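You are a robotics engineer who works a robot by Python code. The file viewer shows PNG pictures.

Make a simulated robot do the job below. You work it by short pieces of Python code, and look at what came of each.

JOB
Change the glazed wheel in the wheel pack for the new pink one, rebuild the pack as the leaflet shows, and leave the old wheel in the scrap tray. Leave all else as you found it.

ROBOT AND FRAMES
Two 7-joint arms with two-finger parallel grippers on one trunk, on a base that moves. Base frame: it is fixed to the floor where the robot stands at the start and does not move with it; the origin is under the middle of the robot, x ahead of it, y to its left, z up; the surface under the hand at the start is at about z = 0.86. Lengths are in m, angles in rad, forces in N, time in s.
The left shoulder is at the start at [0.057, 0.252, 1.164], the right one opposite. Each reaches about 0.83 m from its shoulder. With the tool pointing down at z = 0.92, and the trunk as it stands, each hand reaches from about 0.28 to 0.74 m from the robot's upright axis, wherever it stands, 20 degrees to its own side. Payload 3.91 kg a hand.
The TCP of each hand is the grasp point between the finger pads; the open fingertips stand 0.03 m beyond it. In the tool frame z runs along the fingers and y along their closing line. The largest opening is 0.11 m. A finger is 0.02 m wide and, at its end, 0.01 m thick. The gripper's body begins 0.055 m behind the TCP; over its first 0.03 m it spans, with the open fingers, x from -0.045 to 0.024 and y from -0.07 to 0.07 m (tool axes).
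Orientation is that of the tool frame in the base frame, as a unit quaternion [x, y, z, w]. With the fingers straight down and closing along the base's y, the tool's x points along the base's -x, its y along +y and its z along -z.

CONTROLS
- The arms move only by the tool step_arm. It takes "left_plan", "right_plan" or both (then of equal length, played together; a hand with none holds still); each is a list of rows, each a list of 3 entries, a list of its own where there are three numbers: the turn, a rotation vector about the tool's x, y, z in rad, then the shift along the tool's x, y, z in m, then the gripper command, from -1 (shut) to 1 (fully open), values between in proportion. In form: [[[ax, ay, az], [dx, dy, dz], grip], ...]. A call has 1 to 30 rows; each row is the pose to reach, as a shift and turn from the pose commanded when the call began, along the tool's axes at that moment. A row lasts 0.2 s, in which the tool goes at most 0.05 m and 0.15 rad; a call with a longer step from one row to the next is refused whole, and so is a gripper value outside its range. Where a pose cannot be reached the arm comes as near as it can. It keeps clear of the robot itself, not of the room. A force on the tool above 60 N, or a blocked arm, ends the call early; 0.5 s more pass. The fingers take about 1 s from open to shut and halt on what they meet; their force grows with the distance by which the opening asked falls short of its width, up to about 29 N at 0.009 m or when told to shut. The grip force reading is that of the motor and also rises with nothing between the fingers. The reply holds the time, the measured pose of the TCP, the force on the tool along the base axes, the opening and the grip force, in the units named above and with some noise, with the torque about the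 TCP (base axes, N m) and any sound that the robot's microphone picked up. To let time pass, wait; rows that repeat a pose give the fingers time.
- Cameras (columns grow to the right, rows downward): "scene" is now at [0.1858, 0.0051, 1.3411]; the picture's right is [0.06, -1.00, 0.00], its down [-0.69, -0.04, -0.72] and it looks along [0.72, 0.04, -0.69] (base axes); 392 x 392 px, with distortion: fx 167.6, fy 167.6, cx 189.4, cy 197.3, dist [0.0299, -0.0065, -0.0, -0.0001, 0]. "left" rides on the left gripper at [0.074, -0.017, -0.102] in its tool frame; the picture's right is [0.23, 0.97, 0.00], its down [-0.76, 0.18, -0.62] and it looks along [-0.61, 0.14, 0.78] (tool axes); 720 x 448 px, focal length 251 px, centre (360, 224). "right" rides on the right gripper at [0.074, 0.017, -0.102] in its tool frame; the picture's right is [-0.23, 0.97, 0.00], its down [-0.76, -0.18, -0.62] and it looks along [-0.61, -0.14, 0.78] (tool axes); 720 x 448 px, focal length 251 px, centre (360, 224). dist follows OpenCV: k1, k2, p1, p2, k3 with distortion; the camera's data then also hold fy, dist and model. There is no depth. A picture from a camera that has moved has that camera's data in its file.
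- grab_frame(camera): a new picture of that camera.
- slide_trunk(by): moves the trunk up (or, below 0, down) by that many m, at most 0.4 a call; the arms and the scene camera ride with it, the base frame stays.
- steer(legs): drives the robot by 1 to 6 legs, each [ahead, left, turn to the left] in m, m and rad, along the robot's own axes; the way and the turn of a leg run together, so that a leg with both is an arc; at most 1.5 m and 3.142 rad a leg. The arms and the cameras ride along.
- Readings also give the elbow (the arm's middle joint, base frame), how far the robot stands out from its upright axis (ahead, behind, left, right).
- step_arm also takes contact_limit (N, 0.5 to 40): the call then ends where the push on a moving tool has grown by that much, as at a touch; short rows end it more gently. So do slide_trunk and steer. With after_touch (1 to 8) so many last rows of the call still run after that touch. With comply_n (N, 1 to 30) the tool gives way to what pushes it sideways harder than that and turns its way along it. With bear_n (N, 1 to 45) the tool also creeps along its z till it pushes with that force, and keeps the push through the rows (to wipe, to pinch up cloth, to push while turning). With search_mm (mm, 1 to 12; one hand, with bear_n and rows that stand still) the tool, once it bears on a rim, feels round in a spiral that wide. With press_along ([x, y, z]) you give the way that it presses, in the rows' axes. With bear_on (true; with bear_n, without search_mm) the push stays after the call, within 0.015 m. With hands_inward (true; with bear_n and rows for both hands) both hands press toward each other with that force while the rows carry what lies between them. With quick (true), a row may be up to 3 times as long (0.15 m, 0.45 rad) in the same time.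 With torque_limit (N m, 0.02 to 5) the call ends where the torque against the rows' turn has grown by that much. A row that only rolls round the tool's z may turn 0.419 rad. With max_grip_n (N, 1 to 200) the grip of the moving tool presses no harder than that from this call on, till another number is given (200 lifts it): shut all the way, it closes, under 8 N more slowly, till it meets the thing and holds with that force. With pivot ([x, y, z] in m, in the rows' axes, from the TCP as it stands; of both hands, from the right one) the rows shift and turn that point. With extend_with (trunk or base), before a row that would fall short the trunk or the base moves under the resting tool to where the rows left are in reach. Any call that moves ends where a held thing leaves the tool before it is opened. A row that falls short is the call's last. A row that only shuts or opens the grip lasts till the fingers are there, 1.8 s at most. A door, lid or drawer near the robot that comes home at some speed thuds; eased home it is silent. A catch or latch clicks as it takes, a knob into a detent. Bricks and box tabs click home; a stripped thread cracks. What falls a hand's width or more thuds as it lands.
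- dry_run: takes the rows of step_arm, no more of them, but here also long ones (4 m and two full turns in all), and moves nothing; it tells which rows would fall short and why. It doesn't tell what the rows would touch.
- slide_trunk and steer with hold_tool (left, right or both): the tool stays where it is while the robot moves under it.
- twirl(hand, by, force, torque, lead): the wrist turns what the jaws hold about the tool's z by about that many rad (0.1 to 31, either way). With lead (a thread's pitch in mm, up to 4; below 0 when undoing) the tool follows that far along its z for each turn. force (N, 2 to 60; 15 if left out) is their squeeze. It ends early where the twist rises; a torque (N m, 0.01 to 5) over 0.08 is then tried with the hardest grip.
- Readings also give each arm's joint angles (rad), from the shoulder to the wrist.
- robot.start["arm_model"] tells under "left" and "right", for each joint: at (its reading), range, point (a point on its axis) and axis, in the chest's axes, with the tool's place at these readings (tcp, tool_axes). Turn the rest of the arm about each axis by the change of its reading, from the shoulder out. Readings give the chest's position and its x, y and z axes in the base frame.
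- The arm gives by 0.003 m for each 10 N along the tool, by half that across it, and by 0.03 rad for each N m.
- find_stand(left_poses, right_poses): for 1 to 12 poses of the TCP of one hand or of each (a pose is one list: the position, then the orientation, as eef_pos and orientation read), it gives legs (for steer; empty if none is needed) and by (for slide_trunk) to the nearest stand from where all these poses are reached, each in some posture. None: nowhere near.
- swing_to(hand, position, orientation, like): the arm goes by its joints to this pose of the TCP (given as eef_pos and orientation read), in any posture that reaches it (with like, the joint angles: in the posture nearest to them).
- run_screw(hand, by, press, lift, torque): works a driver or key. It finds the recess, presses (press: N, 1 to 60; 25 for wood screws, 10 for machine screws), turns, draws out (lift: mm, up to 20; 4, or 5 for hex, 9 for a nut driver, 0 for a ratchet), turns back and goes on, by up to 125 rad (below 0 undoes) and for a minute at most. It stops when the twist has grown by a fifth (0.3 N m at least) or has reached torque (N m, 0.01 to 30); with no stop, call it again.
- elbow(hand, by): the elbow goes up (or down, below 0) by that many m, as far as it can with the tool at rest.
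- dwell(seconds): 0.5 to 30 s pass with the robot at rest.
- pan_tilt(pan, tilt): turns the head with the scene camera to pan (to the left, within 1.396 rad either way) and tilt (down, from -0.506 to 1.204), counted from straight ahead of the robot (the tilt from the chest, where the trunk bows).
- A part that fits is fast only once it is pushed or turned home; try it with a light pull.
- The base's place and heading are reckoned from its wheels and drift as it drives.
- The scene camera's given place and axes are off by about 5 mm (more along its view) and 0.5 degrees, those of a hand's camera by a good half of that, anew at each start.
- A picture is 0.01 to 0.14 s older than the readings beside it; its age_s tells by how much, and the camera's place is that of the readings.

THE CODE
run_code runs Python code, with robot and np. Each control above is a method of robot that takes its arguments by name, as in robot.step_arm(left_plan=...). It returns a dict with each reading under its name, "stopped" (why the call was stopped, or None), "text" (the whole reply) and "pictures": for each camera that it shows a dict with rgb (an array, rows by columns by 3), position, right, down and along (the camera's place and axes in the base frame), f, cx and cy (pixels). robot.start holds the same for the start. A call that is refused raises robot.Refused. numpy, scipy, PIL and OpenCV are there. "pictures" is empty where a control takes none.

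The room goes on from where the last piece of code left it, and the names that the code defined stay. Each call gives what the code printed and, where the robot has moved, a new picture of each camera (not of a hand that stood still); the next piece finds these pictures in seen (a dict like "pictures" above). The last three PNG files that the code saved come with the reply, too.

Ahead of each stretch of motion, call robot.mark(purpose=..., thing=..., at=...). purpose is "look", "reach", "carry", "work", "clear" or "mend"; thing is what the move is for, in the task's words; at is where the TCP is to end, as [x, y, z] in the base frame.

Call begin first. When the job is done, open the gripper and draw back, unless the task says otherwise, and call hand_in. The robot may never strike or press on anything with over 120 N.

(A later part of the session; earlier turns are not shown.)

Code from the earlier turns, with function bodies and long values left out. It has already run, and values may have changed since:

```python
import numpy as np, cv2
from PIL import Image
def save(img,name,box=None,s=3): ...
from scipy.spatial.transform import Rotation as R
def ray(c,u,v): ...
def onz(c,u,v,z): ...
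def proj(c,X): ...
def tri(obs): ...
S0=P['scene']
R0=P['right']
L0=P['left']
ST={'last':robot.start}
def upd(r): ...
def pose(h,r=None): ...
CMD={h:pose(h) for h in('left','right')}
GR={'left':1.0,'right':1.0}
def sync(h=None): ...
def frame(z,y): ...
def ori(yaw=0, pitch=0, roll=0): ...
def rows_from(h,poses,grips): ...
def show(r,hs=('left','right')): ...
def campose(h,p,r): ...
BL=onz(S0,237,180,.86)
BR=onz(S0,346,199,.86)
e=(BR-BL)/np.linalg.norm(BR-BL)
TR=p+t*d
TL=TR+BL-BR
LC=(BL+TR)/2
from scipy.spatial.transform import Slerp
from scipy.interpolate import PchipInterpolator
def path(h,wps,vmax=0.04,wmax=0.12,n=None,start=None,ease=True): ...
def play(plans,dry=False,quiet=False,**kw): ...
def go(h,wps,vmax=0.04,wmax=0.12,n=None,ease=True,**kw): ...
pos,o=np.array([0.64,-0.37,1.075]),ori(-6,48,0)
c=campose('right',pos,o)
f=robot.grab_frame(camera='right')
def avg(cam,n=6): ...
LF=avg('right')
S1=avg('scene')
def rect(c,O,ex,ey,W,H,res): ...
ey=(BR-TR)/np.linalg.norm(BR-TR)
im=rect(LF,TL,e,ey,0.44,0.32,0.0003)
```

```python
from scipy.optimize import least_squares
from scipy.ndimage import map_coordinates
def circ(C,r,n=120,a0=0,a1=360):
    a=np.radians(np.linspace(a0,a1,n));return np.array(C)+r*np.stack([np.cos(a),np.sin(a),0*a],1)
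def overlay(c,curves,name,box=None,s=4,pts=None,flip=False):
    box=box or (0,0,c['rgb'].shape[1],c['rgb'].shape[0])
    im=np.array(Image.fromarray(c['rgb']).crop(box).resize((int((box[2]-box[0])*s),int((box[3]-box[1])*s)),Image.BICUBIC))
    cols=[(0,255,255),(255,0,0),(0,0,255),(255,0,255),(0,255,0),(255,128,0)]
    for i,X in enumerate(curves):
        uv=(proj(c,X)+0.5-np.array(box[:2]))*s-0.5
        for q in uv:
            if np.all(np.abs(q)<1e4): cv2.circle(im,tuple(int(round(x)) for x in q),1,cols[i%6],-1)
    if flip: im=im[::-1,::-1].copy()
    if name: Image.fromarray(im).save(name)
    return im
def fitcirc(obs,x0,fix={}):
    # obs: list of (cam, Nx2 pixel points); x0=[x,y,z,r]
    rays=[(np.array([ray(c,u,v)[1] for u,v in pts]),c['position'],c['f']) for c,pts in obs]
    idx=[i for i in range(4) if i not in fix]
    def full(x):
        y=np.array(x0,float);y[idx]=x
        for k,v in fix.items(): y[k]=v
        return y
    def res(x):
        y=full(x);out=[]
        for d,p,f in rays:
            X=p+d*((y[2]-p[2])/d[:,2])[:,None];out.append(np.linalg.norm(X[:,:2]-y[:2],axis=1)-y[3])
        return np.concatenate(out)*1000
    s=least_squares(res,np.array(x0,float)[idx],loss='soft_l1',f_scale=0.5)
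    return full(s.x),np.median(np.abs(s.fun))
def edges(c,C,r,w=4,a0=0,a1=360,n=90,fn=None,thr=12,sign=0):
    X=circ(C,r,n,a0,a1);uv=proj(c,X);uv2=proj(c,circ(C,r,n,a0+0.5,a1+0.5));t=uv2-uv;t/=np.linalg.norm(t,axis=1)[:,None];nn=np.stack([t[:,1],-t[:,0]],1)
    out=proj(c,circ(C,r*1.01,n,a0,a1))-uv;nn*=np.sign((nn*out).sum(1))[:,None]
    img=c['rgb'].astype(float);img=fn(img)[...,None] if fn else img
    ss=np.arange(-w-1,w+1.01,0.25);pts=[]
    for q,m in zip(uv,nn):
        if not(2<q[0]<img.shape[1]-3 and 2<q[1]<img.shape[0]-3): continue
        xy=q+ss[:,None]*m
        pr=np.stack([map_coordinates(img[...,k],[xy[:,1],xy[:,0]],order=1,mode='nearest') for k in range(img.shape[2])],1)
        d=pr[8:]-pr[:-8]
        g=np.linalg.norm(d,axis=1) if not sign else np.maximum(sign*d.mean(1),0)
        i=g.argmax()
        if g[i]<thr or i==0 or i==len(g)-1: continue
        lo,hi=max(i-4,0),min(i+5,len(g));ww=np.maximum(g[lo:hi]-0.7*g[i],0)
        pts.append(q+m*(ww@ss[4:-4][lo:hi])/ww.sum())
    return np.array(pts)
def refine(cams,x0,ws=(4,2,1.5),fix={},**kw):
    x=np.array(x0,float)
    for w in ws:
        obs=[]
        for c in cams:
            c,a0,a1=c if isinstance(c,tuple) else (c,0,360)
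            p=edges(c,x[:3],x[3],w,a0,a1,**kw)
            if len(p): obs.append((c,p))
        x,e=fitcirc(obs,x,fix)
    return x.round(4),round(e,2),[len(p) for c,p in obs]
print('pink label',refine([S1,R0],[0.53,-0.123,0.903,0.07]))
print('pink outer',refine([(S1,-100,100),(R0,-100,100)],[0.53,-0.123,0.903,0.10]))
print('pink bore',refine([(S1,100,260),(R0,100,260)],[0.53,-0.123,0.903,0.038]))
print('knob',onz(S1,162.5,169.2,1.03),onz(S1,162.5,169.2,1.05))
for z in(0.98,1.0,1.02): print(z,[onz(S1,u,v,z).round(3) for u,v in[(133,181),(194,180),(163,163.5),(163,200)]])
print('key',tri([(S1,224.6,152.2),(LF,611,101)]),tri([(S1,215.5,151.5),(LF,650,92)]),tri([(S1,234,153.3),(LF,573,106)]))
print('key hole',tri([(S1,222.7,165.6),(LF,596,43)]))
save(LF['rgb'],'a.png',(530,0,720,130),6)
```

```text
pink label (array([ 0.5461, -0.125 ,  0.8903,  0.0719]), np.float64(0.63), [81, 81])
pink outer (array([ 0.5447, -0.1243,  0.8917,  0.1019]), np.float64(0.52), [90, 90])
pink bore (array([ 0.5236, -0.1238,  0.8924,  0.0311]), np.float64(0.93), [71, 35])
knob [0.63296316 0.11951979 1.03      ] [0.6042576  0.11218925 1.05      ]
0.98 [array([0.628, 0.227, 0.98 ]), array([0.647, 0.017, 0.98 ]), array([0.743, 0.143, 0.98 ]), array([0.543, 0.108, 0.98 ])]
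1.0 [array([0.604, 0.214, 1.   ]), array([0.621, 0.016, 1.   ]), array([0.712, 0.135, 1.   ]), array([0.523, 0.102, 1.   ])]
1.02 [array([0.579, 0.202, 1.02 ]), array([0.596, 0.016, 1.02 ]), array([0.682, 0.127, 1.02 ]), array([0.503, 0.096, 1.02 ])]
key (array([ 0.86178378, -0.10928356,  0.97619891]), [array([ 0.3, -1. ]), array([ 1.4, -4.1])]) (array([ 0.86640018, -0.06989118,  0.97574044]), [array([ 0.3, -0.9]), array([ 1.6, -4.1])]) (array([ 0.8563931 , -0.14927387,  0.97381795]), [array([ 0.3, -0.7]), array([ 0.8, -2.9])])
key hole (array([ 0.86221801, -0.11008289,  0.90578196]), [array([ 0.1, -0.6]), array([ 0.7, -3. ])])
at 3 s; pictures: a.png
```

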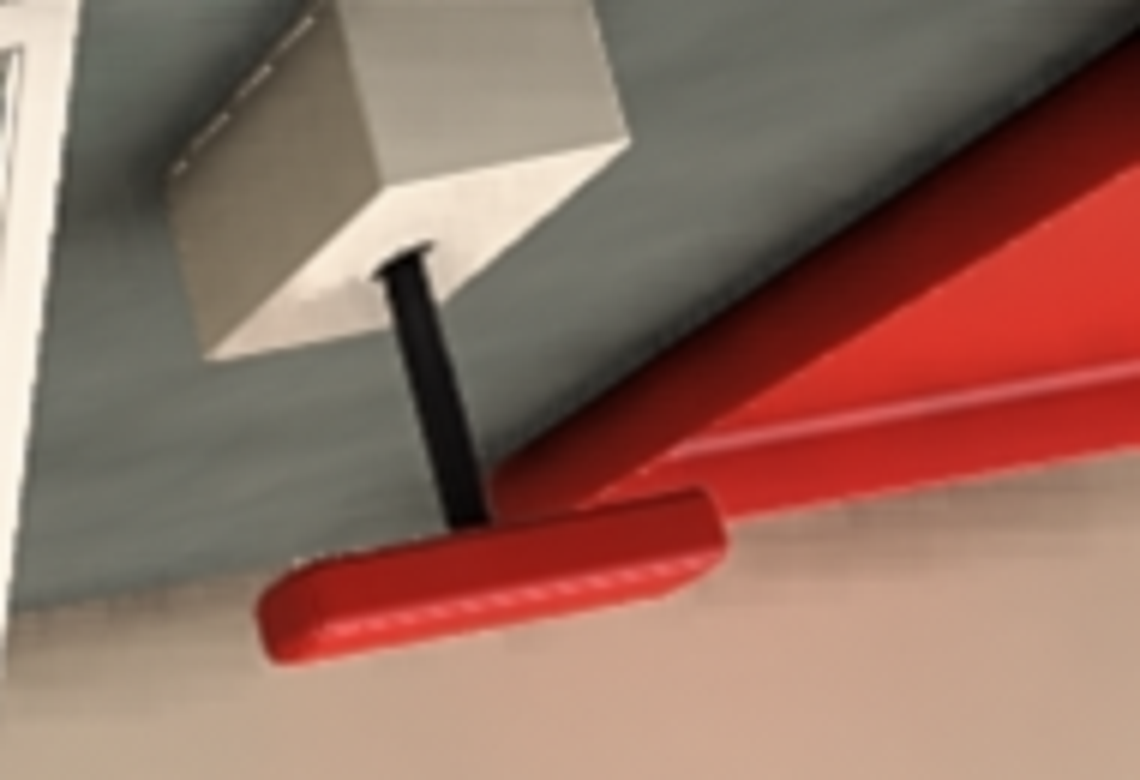

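```python
g=refine([(S1,-100,100),(R0,60,200),(L0,-110,-80),(L0,80,110)],[0.625,0.119,0.99,0.10],fix={3:0.1});print('green',g)
lab=refine([S1,(R0,90,200),(L0,120,250)],[0.625,0.119,0.99,0.068]);print('label',lab)
C=g[0]
a=overlay(S1,[circ(C[:3],0.1),circ(C[:3],0.055),circ(C[:3]+[0,0,.012],0.055),circ(C[:3]+[0,0,.034],0.04),circ(C[:3]+[0,0,.054],0.014,40)],'a.png',(120,150,210,235),12)
overlay(R0,[circ(C[:3],0.1),circ(C[:3],0.055),circ(C[:3]+[0,0,.012],0.055),circ(C[:3]+[0,0,.034],0.04)],'b.png',(440,110,620,260),7)
overlay(L0,[circ(C[:3],0.1),circ(C[:3],0.055),circ(C[:3]+[0,0,.012],0.055),circ(C[:3]+[0,0,.034],0.04)],'c.png',(225,165,355,265),9)
print('puck1',refine([(S1,-100,100),(R0,-100,100),(L0,-100,100)],[0.641,0.374,0.882,0.06]))
print('puck2',refine([(S1,90,270)],[0.68,0.6,0.88,0.06],fix={2:0.88}))
```

```text
green (array([0.6245, 0.1157, 0.9957, 0.1   ]), np.float64(0.79), [84, 42, 54, 52])
label (array([0.6252, 0.1167, 0.9944, 0.0684]), np.float64(1.32), [69, 85, 86])
puck1 (array([0.6486, 0.3754, 0.8815, 0.0609]), np.float64(0.91), [90, 87, 90])
puck2 (array([0.6983, 0.6125, 0.88  , 0.0601]), np.float64(0.49), [90])
at 3 s; pictures: a.png, b.png, c.png
```

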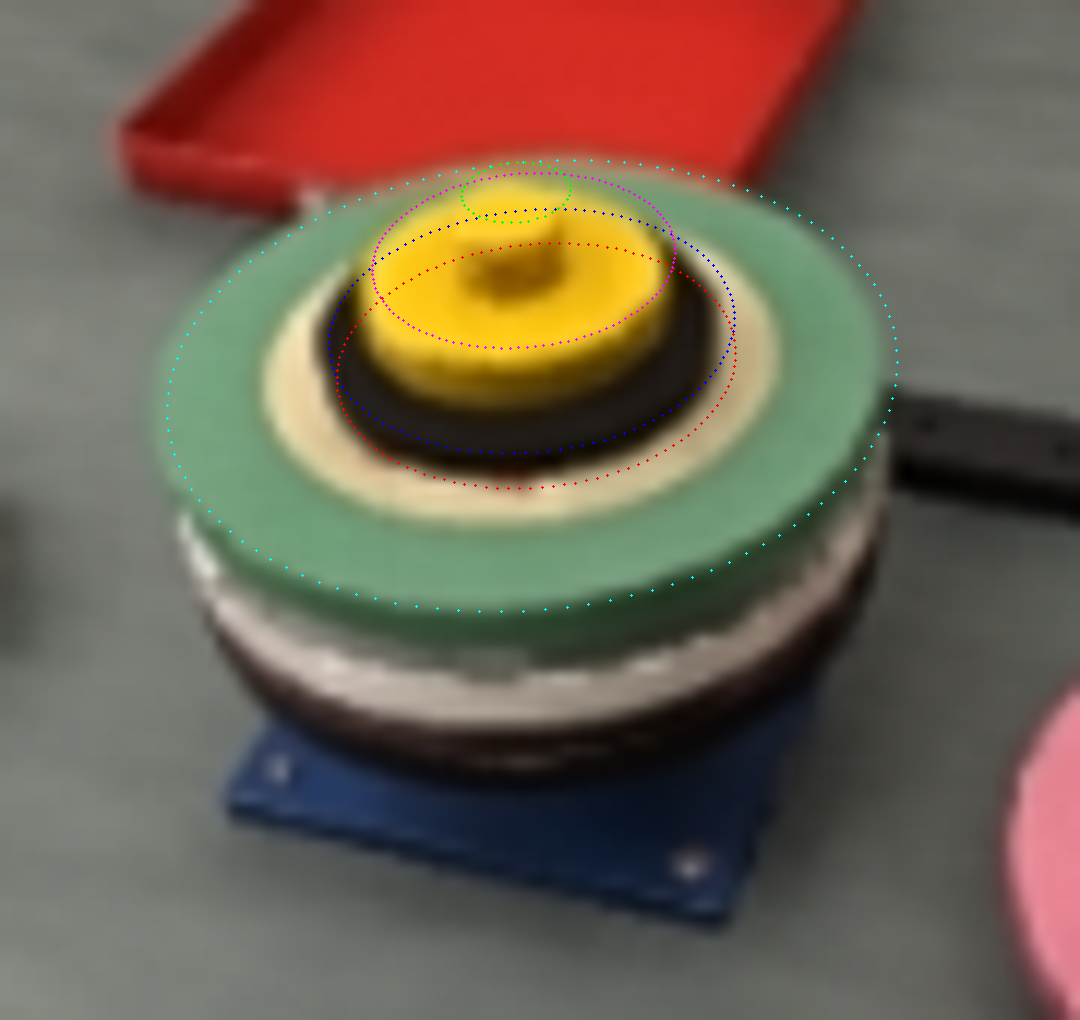

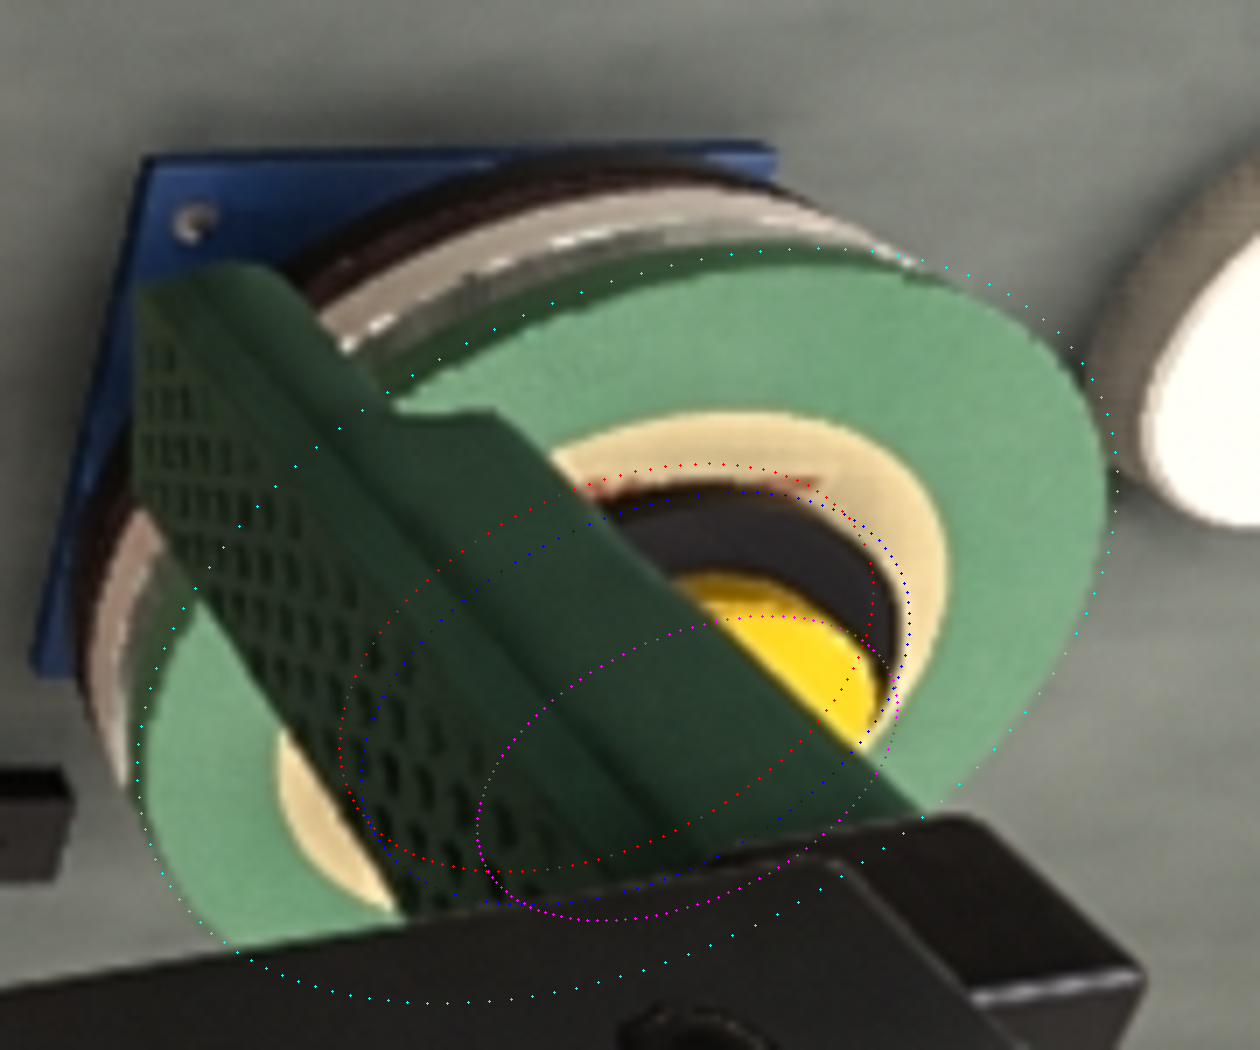

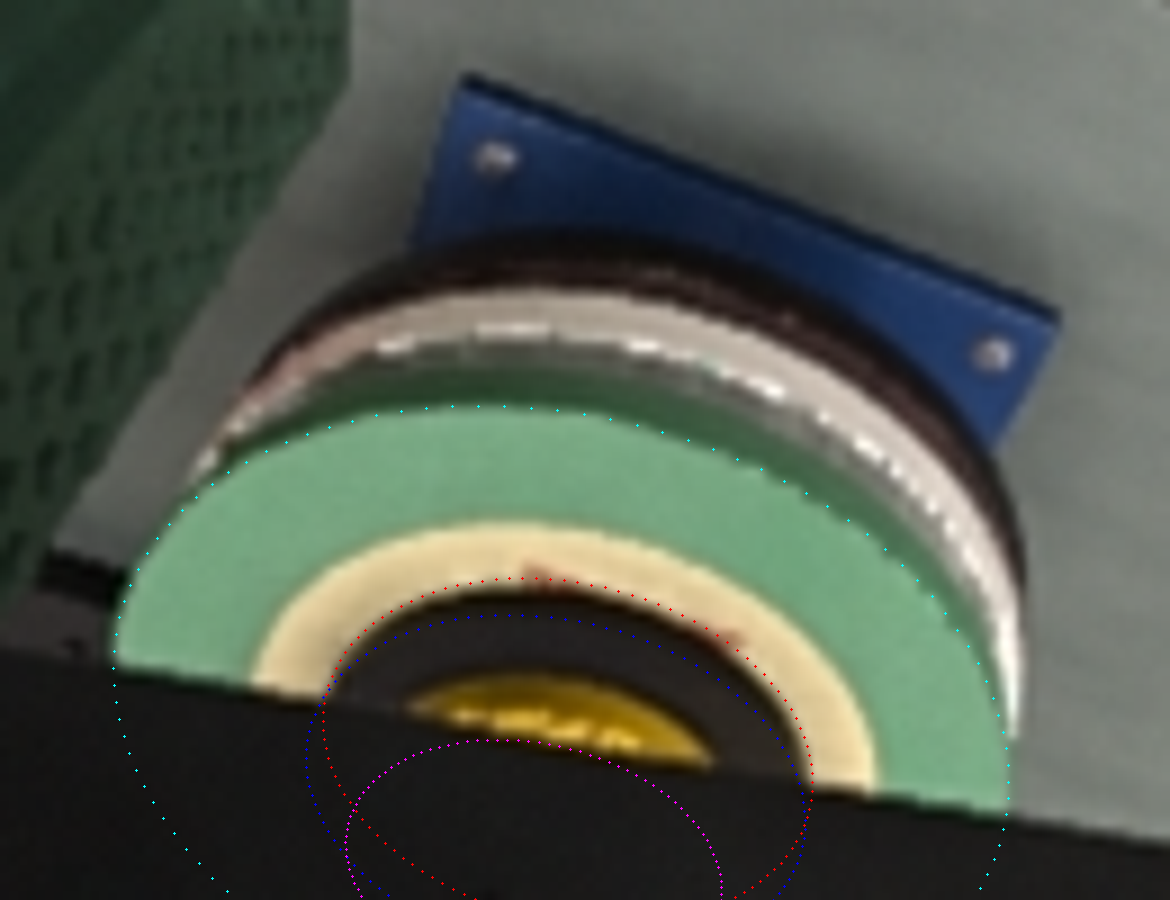

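```python
TY=-11.7;RT=R.from_euler('z',TY,degrees=True);U=RT.apply([1,0,0]);V=RT.apply([0,1,0]);Z=np.array([0,0,1.])
PK=np.array([0.628,0.118,0])
def uv(p): return np.array([(p-PK)@U,(p-PK)@V]).round(3)
for n,p in dict(pink=[.545,-.1245,0],p1=[.648,.375,0],p2=[.698,.612,0],key=[.862,-.11,0],t1=[.903,.351,0],t2=[1.136,.283,0],t3=[1.089,.045,0]).items(): print(n,uv(np.array(p)))
def pair(c,z,yaw=0,rad=0.094):
    a=R.from_euler('z',yaw,degrees=True).apply([0,1,0]);c=np.array([c[0],c[1],z])
    return {'left':(c+a*rad,ori(yaw-90)),'right':(c-a*rad,ori(yaw+90))}
def fs(lp,rp):
    kw={}
    if lp: kw['left_poses']=[list(map(float,list(p)+list(r.as_quat()))) for p,r in lp]
    if rp: kw['right_poses']=[list(map(float,list(p)+list(r.as_quat()))) for p,r in rp]
    r=robot.find_stand(**kw);return r['text']
for d,s in[(0.44,0.11),(0.41,0.11),(0.46,0.11)]:
    print('---',d,s)
    for n,(u,v,z) in dict(pink=(-.035,-.255,.91),pack=(0,0,.95),packhi=(0,0,1.10),p1=(-.035,.255,.91),p2=(-.035,.495,.91),p2hi=(-.035,.495,1.0),tray=(.335,.155,.9)).items():
        q=pair((d+u,v-s),z);print(n,fs([q['left']],[q['right']]))
    print('key',fs([],[(np.array([d+.275,-.178-s,1.05]),ori(90))]))
```

```text
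pink [-0.032 -0.254]
p1 [-0.033  0.256]
p2 [-0.032  0.498]
key [ 0.275 -0.176]
t1 [0.222 0.284]
t2 [0.464 0.265]
t3 [0.466 0.022]
--- 0.44 0.11
pink legs: [[0.0, -0.15, 0.0]]
by: 0.0
pack legs: []
by: 0.0
packhi legs: []
by: 0.0
p1 legs: []
by: 0.0
p2 legs: [[0.075, 0.15, 0.0]]
by: 0.0
p2hi legs: [[0.075, 0.15, 0.0]]
by: 0.0
tray legs: [[0.225, 0.0, 0.0]]
by: -0.1
key legs: [[0.15, 0.0, 0.0]]
by: 0.0
--- 0.41 0.11
pink legs: [[0.0, -0.15, 0.0]]
by: 0.0
pack legs: []
by: 0.0
packhi legs: []
by: 0.0
p1 legs: []
by: 0.0
p2 legs: [[0.0, 0.15, 0.0]]
by: 0.0
p2hi legs: [[0.0, 0.15, 0.0]]
by: 0.0
tray legs: [[0.225, 0.0, 0.0]]
by: 0.0
key legs: [[0.15, 0.0, 0.0]]
by: 0.0
--- 0.46 0.11
pink legs: [[0.075, -0.15, 0.0]]
by: 0.0
pack legs: []
by: 0.0
packhi legs: []
by: 0.0
p1 legs: []
by: 0.0
p2 legs: [[0.075, 0.15, 0.0]]
by: 0.0
p2hi legs: [[0.075, 0.15, 0.0]]
by: 0.0
tray legs: [[0.3, 0.0, 0.0]]
by: 0.0
key legs: [[0.225, 0.0, 0.0]]
by: 0.0
at 3 s; pictures: scene
```

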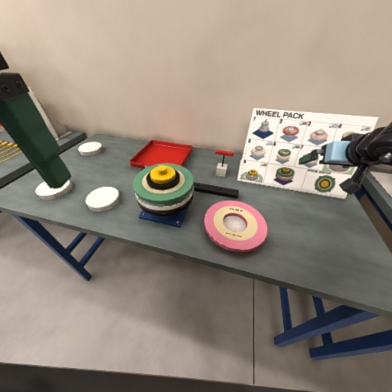

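```python
print([onz(S1,u,v,0).round(3) for u,v in[(0,363),(100,371),(200,380),(330,391)]])
print(ST['last']['text'])
AM=robot.start['arm_model']
def chest(r=None):
    r=r or ST['last'];return np.array(r['chest position']),np.array(r['chest axes']).T
def fk(h,q,ch=None,full=False):
    m=AM[h];cp,cR=ch or chest();Rm=cR.copy();t=cp.copy();pts=[];axs=[]
    for i in range(7):
        a=np.array(m['axis'][i]);a=a/np.linalg.norm(a);p=np.array(m['point'][i])
        pts.append(Rm@p+t);axs.append(Rm@a)
        Ri=cv2.Rodrigues(a*(q[i]-m['at'][i]))[0]
        t=Rm@(p-Ri@p)+t;Rm=Rm@Ri
    P_=Rm@np.array(m['tcp'])+t;RR=Rm@np.array(m['tool_axes']).T
    return (P_,RR,np.array(pts),np.array(axs)) if full else (P_,RR)
def ik(h,p,r,q0,ch=None,it=80):
    q=np.array(q0,float);lo,hi=np.array(AM[h]['range']).T;Rt=r.as_matrix()
    for i in range(it):
        P_,RR,pts,axs=fk(h,q,ch,True)
        e=np.r_[p-P_,0.3*R.from_matrix(Rt@RR.T).as_rotvec()]
        if np.linalg.norm(e)<2e-4: break
        J=np.vstack([np.cross(axs,P_-pts).T,0.3*axs.T])
        free=np.ones(7,bool)
        for k in range(2):
            Jf=J*free;dq=Jf.T@np.linalg.solve(Jf@Jf.T+4e-4*np.eye(6),e)
            free&=~(((q<=lo+0.021)&(dq<0))|((q>=hi-0.021)&(dq>0)))
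        q=np.clip(q+dq*min(1,0.3/np.abs(dq).max()),lo+0.02,hi-0.02)
    return q,np.linalg.norm(e),pts[3]
print(fk('right',ST['last']['right_joint angles'])[0],pose('right')[0])
Q0={h:robot.start[h+'_joint angles'] for h in('left','right')}
np.set_printoptions(precision=4,suppress=True,linewidth=160)
for d,s in[(0.38,0.12),(0.40,0.0)]:
    print('---',d,s)
    for n,(u,v,z) in dict(pink=(-.032,-.254,.91),pack=(0,0,.95),packhi=(0,0,1.10),p1=(-.032,.256,.91),p2=(-.032,.498,.91),p2hi=(-.032,.498,1.0),tray=(.345,.145,.9)).items():
        q=pair((d+u,v-s),z)
        for h in q:
            qq,er,el=ik(h,*q[h],Q0[h]);print(n,h,qq.round(2),round(er,4),el.round(2))
```

```text
[array([0.174, 1.067, 0.   ]), array([0.173, 0.496, 0.   ]), array([ 0.171, -0.053,  0.   ]), array([ 0.178, -0.724,  0.   ])]
t: 2.9
left_eef_pos: [0.3094, 0.1947, 1.2651]
left_orientation: [0.0, 1.0, -0.001, 0.0]
left_force: [-0.5, 0.1, -0.4]
left_torque: [0.03, 0.01, 0.04]
left_opening: 0.1097
left_finger_force: 0.0
left_joint angles: [2.714, 0.805, -1.415, 2.03, 2.361, -1.901, 1.407]
left_elbow: [0.2435, 0.4691, 1.3364]
right_eef_pos: [0.6393, -0.3703, 1.0768]
right_orientation: [0.049, 0.913, -0.022, 0.405]
right_force: [0.5, -0.4, 0.3]
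right_torque: [0.01, 0.0, -0.01]
right_opening: 0.11
right_finger_force: 0.0
right_joint angles: [2.108, 1.061, -1.611, 1.752, -2.155, 1.068, -2.185]
right_elbow: [0.2447, -0.5287, 1.1848]
right joints allow a turn about the tool's z of: [5.934, -0.873]
trunk travel left (down, up): [-0.425, 0.089]
robot x, y, heading: [0.0018, 0.0, 0.004]
stands out: [0.674, 0.28, 0.539, 0.596]
chest position: [0.0386, -0.0007, 1.1733]
chest axes: [[0.9137, 0.0, -0.4065], [0.0, 1.0, 0.0], [0.4065, 0.0, 0.9137]]
head pan, tilt: [0.061, 0.768]
[ 0.63981206 -0.37115571  1.07689551] [ 0.6393 -0.3703  1.0768]
--- 0.38 0.12
pink left [ 1.68 -0.38 -1.48  1.2   1.24 -1.61  0.14] 0.0823 [0.35 0.1  1.13]
pink right [ 2.4   1.11 -2.55  2.48 -2.17  1.31 -2.98] 0.1844 [ 0.22 -0.54  1.21]
pack left [ 2.03  0.18 -1.68  1.88  1.57 -1.46  0.13] 0.0 [0.39 0.28 1.17]
pack right [ 2.7   0.53 -2.55  2.41 -1.67  0.81 -2.98] 0.0548 [ 0.3  -0.41  1.34]
packhi left [ 2.23  0.17 -1.44  1.81  1.84 -1.68  0.09] 0.0 [0.38 0.28 1.25]
packhi right [ 1.93  0.75 -1.03  2.31 -1.28  1.99 -2.98] 0.064 [ 0.32 -0.46  1.16]
p1 left [ 1.87  1.03 -1.69  2.36  1.37 -1.46 -0.22] 0.0 [0.25 0.52 1.14]
p1 right [ 1.75  0.13 -1.55  1.91 -1.8   1.64 -2.94] 0.0002 [ 0.38 -0.26  1.09]
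p2 left [ 1.94  1.63 -1.74  2.1   1.46 -1.39 -1.09] 0.0 [0.07 0.59 1.16]
p2 right [ 1.94 -0.38 -1.75  1.27 -1.57  1.32 -2.98] 0.0785 [ 0.34 -0.1   1.09]
p2hi left [ 2.08  1.64 -1.57  2.12  1.61 -1.65 -1.1 ] 0.0 [0.06 0.59 1.17]
p2hi right [ 1.99 -0.38 -1.5   1.21 -1.6   1.56 -2.98] 0.0838 [ 0.35 -0.1   1.23]
tray left [ 1.87 -0.17 -1.63  0.05  1.61 -1.42 -1.35] 0.0396 [0.39 0.21 1.13]
tray right [ 2.46 -0.19 -2.55  1.42 -1.37  0.24 -2.98] 0.1921 [ 0.38 -0.24  1.25]
--- 0.4 0.0
pink left [ 2.   -0.24 -1.78  1.45  1.6  -1.37  0.12] 0.0002 [0.37 0.14 1.16]
pink right [ 2.5   0.9  -2.55  2.47 -2.01  1.12 -2.98] 0.1081 [ 0.26 -0.5   1.25]
pack left [ 1.98  0.55 -1.64  2.07  1.53 -1.51 -0.04] 0.0001 [0.36 0.4  1.16]
pack right [ 2.4   0.45 -2.1   2.14 -1.5   1.13 -2.98] 0.0465 [ 0.35 -0.4   1.2 ]
packhi left [ 2.18  0.53 -1.39  2.    1.84 -1.75 -0.06] 0.0 [0.35 0.39 1.23]
packhi right [ 1.94  0.43 -1.11  2.07 -1.41  1.99 -2.98] 0.0328 [ 0.37 -0.37  1.16]
p1 left [ 1.88  1.35 -1.68  2.24  1.42 -1.42 -0.67] 0.0001 [0.16 0.57 1.15]
p1 right [ 1.98 -0.24 -1.76  1.47 -1.57  1.38 -2.98] 0.0086 [ 0.37 -0.14  1.16]
p2 left [ 2.01  1.63 -1.78  1.71  1.54 -1.38 -1.49] 0.0001 [0.07 0.59 1.16]
p2 right [ 1.94 -0.38 -1.78  1.22 -1.58  1.15 -2.98] 0.1793 [ 0.34 -0.1   1.09]
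p2hi left [ 2.13  1.65 -1.63  1.73  1.57 -1.66 -1.49] 0.0 [0.06 0.59 1.16]
p2hi right [ 2.14 -0.38 -1.66  1.08 -1.43  1.25 -2.98] 0.2022 [ 0.35 -0.1   1.16]
tray left [ 1.88  0.05 -1.67  0.15  1.66 -1.4  -1.48] 0.0471 [0.39 0.29 1.13]
tray right [ 2.33 -0.11 -2.5   1.14 -1.53  0.59 -2.98] 0.2378 [ 0.39 -0.23  1.22]
at 3 s; pictures: none, as the robot has not moved
```

```python
def tocam_tool(c,h,pr):
    p,r=pr;ri=r.inv();d=dict(c);d['position']=ri.apply(c['position']-p)
    for k in('right','down','along'): d[k]=ri.apply(c[k])
    return d
CT=tocam_tool(LF,'right',pose('right'));print(CT['position'],CT['right'],CT['down'],CT['along'])
def line(a,b,n=40): return np.linspace(a,b,n)
def box(y): return np.vstack([line([.01,y,.03],[.01,y,-.04]),line([-.01,y,.03],[-.01,y,-.04]),line([.01,y,.03],[-.01,y,.03],12)])
overlay(CT,[box(.055),box(.065),box(-.055),box(-.065)],'a.png',(440,130,620,260),8)
overlay(CT,[box(.055),box(.065),box(-.055),box(-.065)],'b.png',(150,170,310,320),8)
def wgrip(c,zc,tau=25,yaw=0,rad=0.0835):
    a=R.from_euler('z',yaw,degrees=True).apply([0,1,0]);u=R.from_euler('z',yaw,degrees=True).apply([1,0,0]);t=np.radians(tau);out={}
    for h,s in(('left',1),('right',-1)):
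        r=frame(-s*a*np.sin(t)-Z*np.cos(t),u)
        out[h]=(np.array([c[0],c[1],zc])+s*a*rad-r.apply([-s*0.01,0,0.03]),r)
    return out
Q1={'left':[2.0,0.5,-1.6,2.0,1.5,-1.5,0],'right':[2.0,0.5,-1.6,2.0,-1.5,1.5,0]}
for d,s,tau in[(0.42,0.12,20),(0.42,0.12,30),(0.42,0.12,40)]:
    print('---',d,s,tau)
    for n,(u,v,z) in dict(pink=(-.032,-.254,.885),packhi=(0,0,1.07),p2=(-.032,.498,.885),tray=(.345-.12,.145,.875)).items():
        q=wgrip((d+u,v-s),z,tau)
        for h in q:
            qq,er,el=ik(h,*q[h],Q1[h]);print(n,h,qq.round(2),round(er,4),el.round(2))
```

```text
[ 0.0741  0.0182 -0.1032] [-0.2271  0.9739 -0.0002] [-0.7603 -0.1773 -0.6249] [-0.6085 -0.1418  0.7808]
--- 0.42 0.12 20
pink left [ 1.78 -0.38 -1.59  1.15  1.38 -1.19 -0.04] 0.0001 [0.35 0.1  1.1 ]
pink right [ 1.83  1.56 -1.64  1.8  -1.27  1.28 -1.42] 0.0 [ 0.09 -0.59  1.16]
packhi left [ 2.09  0.37 -1.35  1.87  1.75 -1.43 -0.05] 0.0 [0.38 0.35 1.2 ]
packhi right [ 2.1   1.06 -1.35  2.06 -1.2   1.52 -0.52] 0.0 [ 0.24 -0.53  1.19]
p2 left [ 1.83  1.56 -1.64  1.78  1.88 -1.28 -1.44] 0.0001 [0.09 0.58 1.16]
p2 right [ 1.76 -0.38 -1.57  1.15 -1.79  1.21 -0.04] 0.0043 [ 0.35 -0.1   1.1 ]
tray left [ 1.81  0.35 -1.49  0.94  1.72 -1.3  -1.03] 0.0 [0.37 0.34 1.11]
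tray right [ 1.81  0.24 -1.49  0.88 -1.44  1.28 -0.98] 0.0 [ 0.38 -0.3   1.11]
--- 0.42 0.12 30
pink left [ 1.72 -0.26 -1.58  1.3   1.3  -1.04 -0.  ] 0.0 [0.36 0.14 1.08]
pink right [ 1.77  1.55 -1.63  1.68 -1.06  1.27 -1.6 ] 0.0 [ 0.09 -0.58  1.16]
packhi left [ 2.01  0.47 -1.32  1.94  1.73 -1.29 -0.08] 0.0 [0.37 0.38 1.18]
packhi right [ 2.01  1.15 -1.31  2.06 -1.12  1.39 -0.62] 0.0001 [ 0.22 -0.54  1.18]
p2 left [ 1.77  1.55 -1.63  1.66  2.09 -1.28 -1.62] 0.0 [0.09 0.58 1.16]
p2 right [ 1.74 -0.28 -1.6   1.28 -1.81  1.01 -0.  ] 0.0 [ 0.36 -0.13  1.09]
tray left [ 1.75  0.41 -1.42  0.94  1.83 -1.24 -1.15] 0.0 [0.37 0.36 1.09]
tray right [ 1.75  0.3  -1.42  0.9  -1.34  1.22 -1.08] 0.0 [ 0.38 -0.32  1.09]
--- 0.42 0.12 40
pink left [ 1.64 -0.17 -1.57  1.41  1.22 -0.88  0.01] 0.0001 [0.36 0.17 1.06]
pink right [ 1.71  1.53 -1.64  1.55 -0.84  1.29 -1.78] 0.0002 [ 0.1  -0.58  1.15]
packhi left [ 1.92  0.56 -1.28  2.01  1.71 -1.13 -0.13] 0.0 [0.35 0.4  1.15]
packhi right [ 1.92  1.22 -1.27  2.06 -1.02  1.26 -0.75] 0.0 [ 0.2  -0.56  1.16]
p2 left [ 1.71  1.53 -1.64  1.53  2.3  -1.3  -1.79] 0.0 [0.1  0.58 1.15]
p2 right [ 1.67 -0.19 -1.59  1.39 -1.9   0.85  0.01] 0.0002 [ 0.36 -0.16  1.06]
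tray left [ 1.68  0.43 -1.35  0.91  1.96 -1.21 -1.28] 0.0002 [0.36 0.36 1.08]
tray right [ 1.68  0.34 -1.35  0.89 -1.22  1.17 -1.21] 0.0001 [ 0.37 -0.34  1.07]
at 3 s; pictures: a.png, b.png
```

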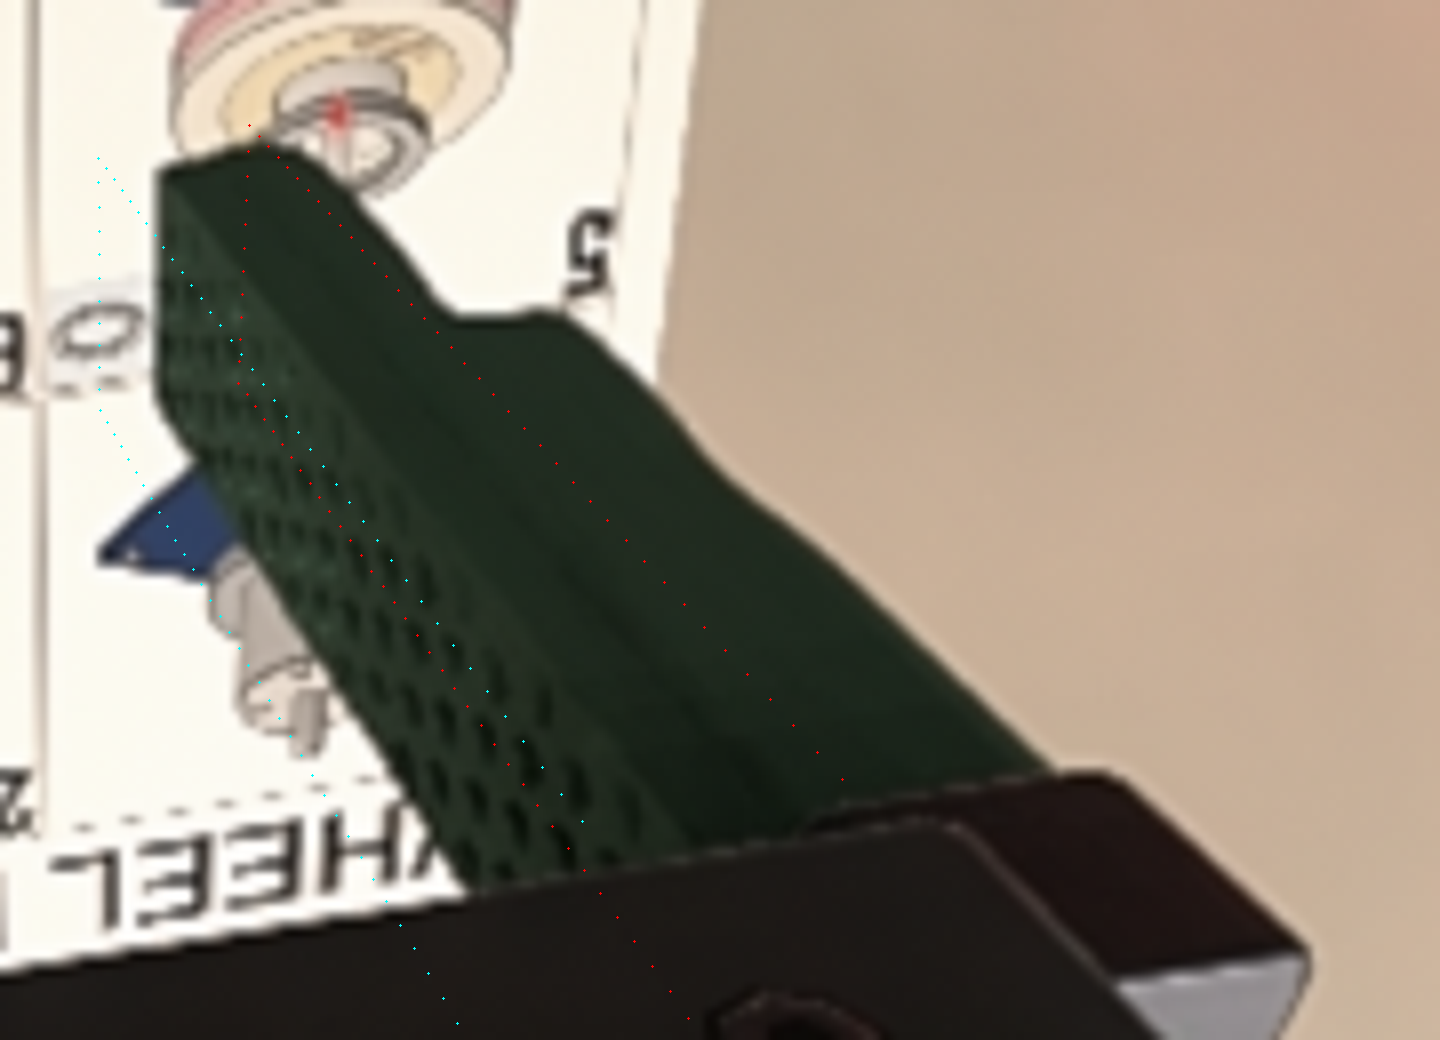

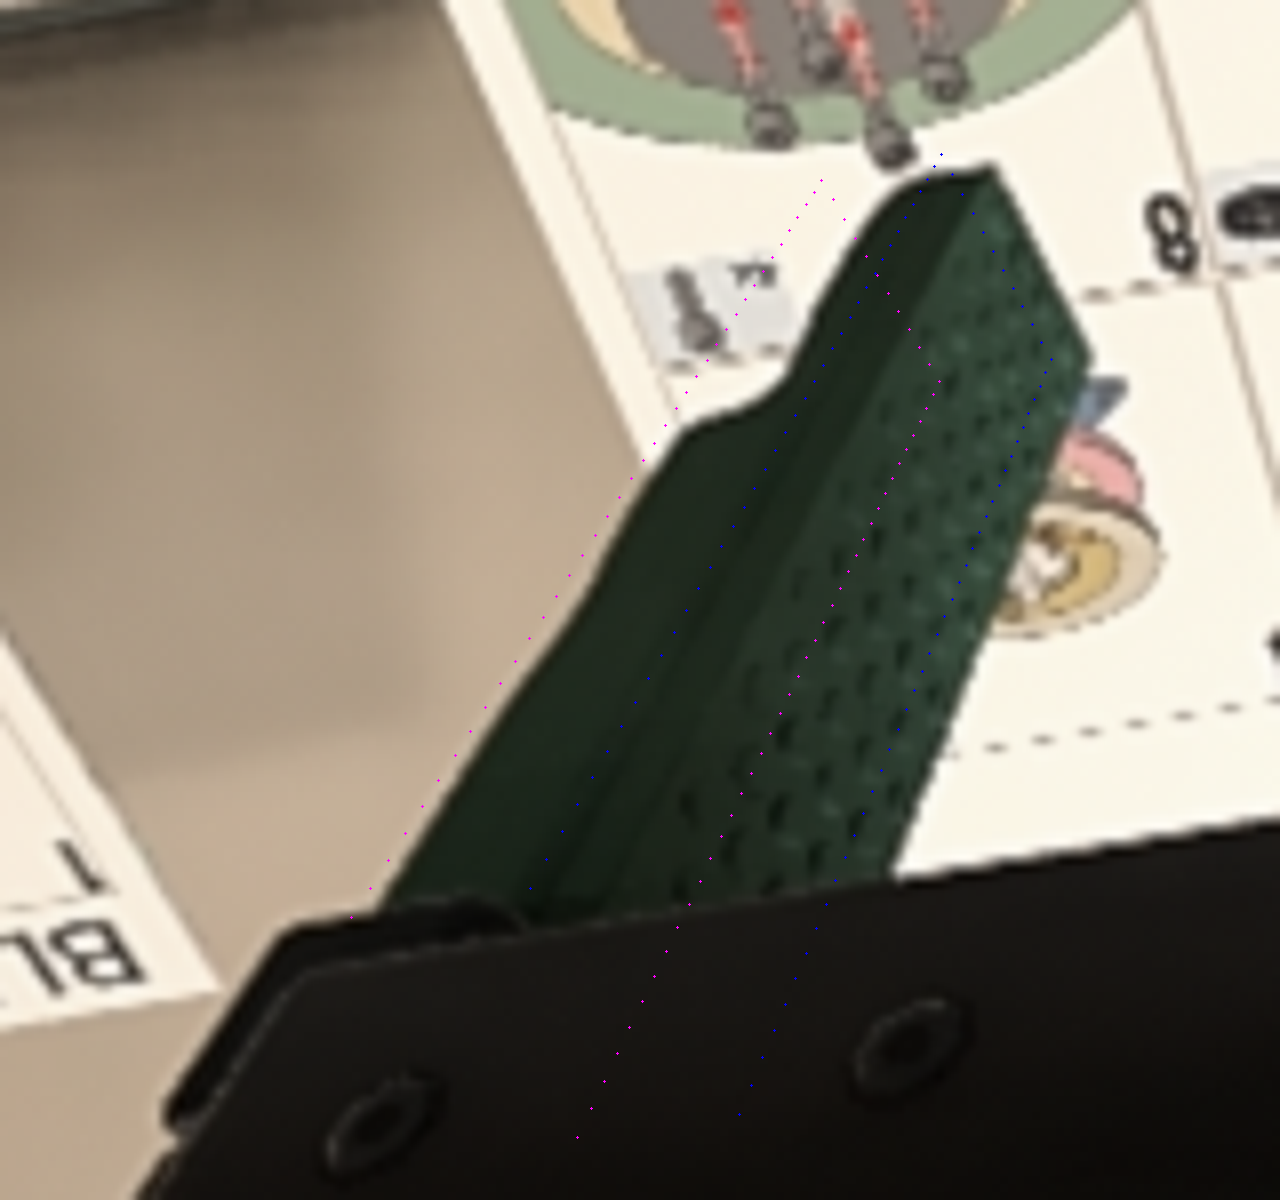

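```python
pos=np.array([0.47,-0.31,1.15]);o=ori(-45,0)
go('right',[(pos,o)],dry=True)
robot.mark(purpose='clear',thing='leaflet',at=list(pos))
r=go('right',[(pos,o)])
robot.mark(purpose='look',thing='wheel pack',at=list(pos))
r=upd(robot.pan_tilt(pan=0.0,tilt=1.0));print(r['text'])
S2=avg('scene');R2=avg('right');PR2=pose('right')
save(S2['rgb'],'a.png',None,3)
```

```text
every row is in reach
t 5.6 stopped None
right [0.468, -0.3099, 1.1499] [0.385, 0.923, 0.0, -0.002] F [0.8, -0.3, -0.5] T [-0.02, 0.0, -0.01] open 0.11 gf 0.1
   right joints allow a turn about the tool's z of : [4.538, -1.396]
t: 7.3
left_eef_pos: [0.3096, 0.1946, 1.2651]
left_orientation: [0.0, 1.0, 0.0, 0.0]
left_force: [-0.7, 0.6, -0.3]
left_torque: [-0.02, 0.0, 0.01]
left_opening: 0.1097
left_finger_force: 0.2
left_joint angles: [2.719, 0.803, -1.412, 2.026, 2.363, -1.902, 1.407]
left_elbow: [0.241, 0.4705, 1.3354]
right_eef_pos: [0.468, -0.3099, 1.1499]
right_orientation: [0.384, 0.923, 0.0, -0.002]
right_force: [-0.3, -1.1, -0.6]
right_torque: [-0.02, 0.02, -0.03]
right_opening: 0.11
right_finger_force: 0.0
right_joint angles: [2.372, 0.969, -1.538, 1.768, -1.279, 1.866, -1.504]
right_elbow: [0.255, -0.5064, 1.2423]
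trunk travel left (down, up): [-0.425, 0.089]
robot x, y, heading: [0.0018, 0.0, 0.004]
stands out: [0.526, 0.28, 0.539, 0.578]
chest position: [0.0387, -0.0009, 1.1715]
chest axes: [[0.9126, 0.0, -0.4088], [0.0, 1.0, 0.0], [0.4088, 0.0, 0.9126]]
head pan, tilt: [0.002, 0.998]
at 7 s; pictures: scene, right, a.png
```

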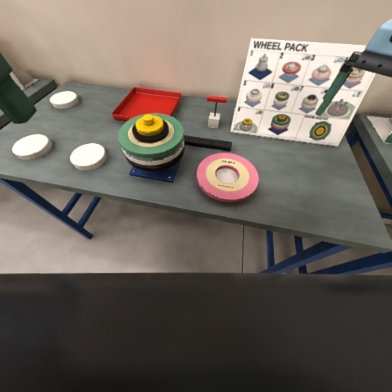

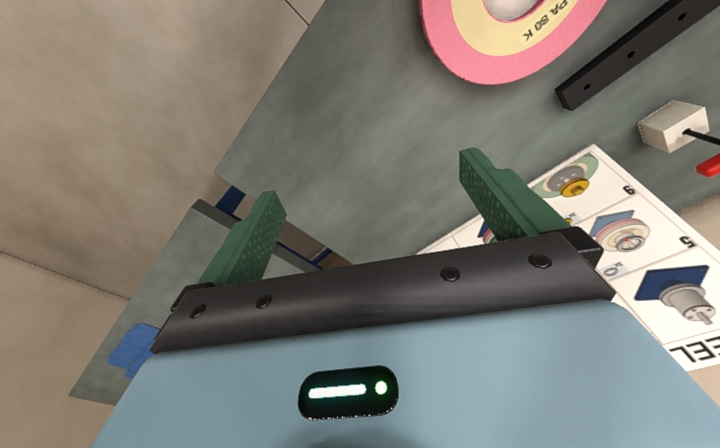

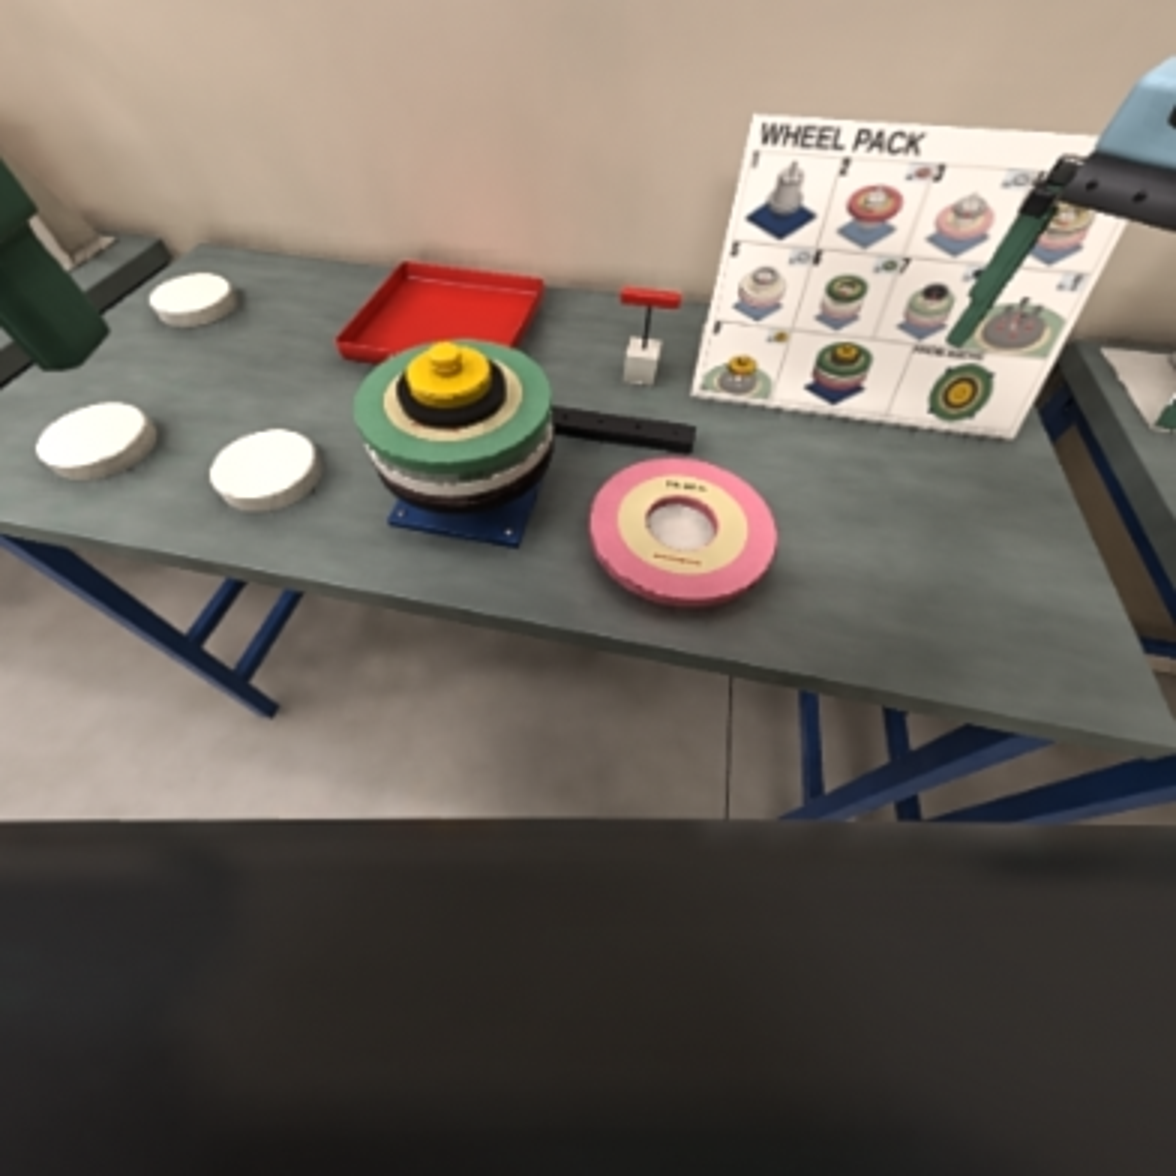

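```python
print('feet',onz(S2,91,238,0),uv(onz(S2,91,238,0)),uv(onz(S0,275,345,0)),uv(onz(S0,311,358,0)))
print('edge',[uv(onz(S2,u,v,.86)) for u,v in[(10,175),(200,208),(380,246)]])
for z in (0.87,0.80,0.70):
    ps=[(np.array([0.35,-0.15,z+0.03]),ori(-90,-30))]+[(np.array([x,0,z]),ori(-90,-30)) for x in np.arange(0.35,-0.11,-0.025)]
    print(z,robot.dry_run(right_plan=rows_from('right',ps,[-1]*len(ps)))['text'])
```

```text
feet [0.6352 0.7917 0.    ] [-0.13   0.661] [-0.158 -0.66 ] [-0.161 -0.851]
edge [array([-0.167,  0.485]), array([-0.162, -0.188]), array([-0.178, -0.683])]
0.87 right hand would fall short: row 8, 9, 10, 11, 12, 13, 14, 15, 16, 17, 18, 19, 20 (row 8: joint 4 at its end (1 is at the shoulder); short by 0.013 m and 0.0 rad; the last pose is in reach with the trunk moved by -0.4 m; with extend_with the robot looks for a place from which the rows are in reach)
0.8 right hand would fall short: row 12, 13, 14, 15, 16, 17, 18, 19, 20 (row 12: joint 4, 5 at its end (1 is at the shoulder); short by 0.015 m and 0.0 rad; no clear posture reaches the last pose from here; it does with the base 0.2 m ahead and 0.0 to the left and the trunk moved by -0.3; with extend_with the robot looks for a place from which the rows are in reach)
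0.7 right hand would fall short: row 11, 12, 13, 14, 15, 16, 17, 18, 19, 20 (row 11: joint 5 at its end (1 is at the shoulder); short by 0.021 m and 0.0 rad; no clear posture reaches the last pose from here; it does with the base 0.141 m ahead and 0.141 to the left; with extend_with the robot looks for a place from which the rows are in reach)
at 7 s; pictures: scene
```

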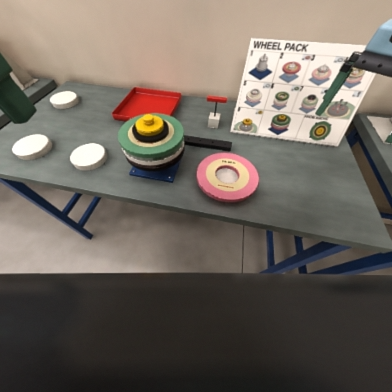

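```python
def leg_to(xy,th):
    x,y,h=ST['last']['robot x, y, heading'];dth=th-h
    d=R.from_euler('z',-(h+dth/2)).apply([xy[0]-x,xy[1]-y,0])[:2]/np.sinc(dth/2/np.pi)
    return [float(d[0]),float(d[1]),float(dth)]
tgt=PK-0.395*U+0.12*V;lg=leg_to(tgt,np.radians(TY));print(tgt,lg)
robot.mark(purpose='reach',thing='wheel pack',at=[0.666,-0.084,1.15])
r=upd(robot.steer(legs=[lg]));sync();print(r['text'])
S3=avg('scene');R3=avg('right');L3=avg('left');PR3=pose('right');PL3=pose('left')
save(S3['rgb'],'a.png',(0,30,392,290),3.5)
```

```text
[0.2655 0.3156 0.    ] [0.2312985670600981, 0.3410002827627511, -0.20820352248333654]
t: 11.2
left_eef_pos: [0.6033, 0.4404, 1.2648]
left_orientation: [0.097, 0.995, -0.001, 0.0]
left_force: [-0.2, -0.1, -0.7]
left_torque: [0.01, -0.03, 0.01]
left_opening: 0.1097
left_finger_force: 0.1
left_joint angles: [2.719, 0.803, -1.412, 2.026, 2.363, -1.902, 1.407]
left_elbow: [0.5902, 0.7214, 1.3338]
right_eef_pos: [0.662, -0.087, 1.1502]
right_orientation: [0.473, 0.881, 0.0, -0.002]
right_force: [-0.1, -0.1, 0.2]
right_torque: [-0.01, 0.01, -0.02]
right_opening: 0.11
right_finger_force: 0.2
right_joint angles: [2.372, 0.969, -1.538, 1.768, -1.279, 1.866, -1.504]
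right_elbow: [0.4116, -0.2451, 1.2431]
trunk travel left (down, up): [-0.424, 0.09]
robot x, y, heading: [0.2635, 0.3097, -0.197]
stands out: [0.526, 0.28, 0.539, 0.578]
chest position: [0.2994, 0.3004, 1.1718]
chest axes: [[0.8953, -0.1767, -0.4089], [0.1935, 0.9811, -0.0002], [0.4012, -0.079, 0.9126]]
head pan, tilt: [0.002, 0.998]
at 11 s; pictures: scene, right, left, a.png
```

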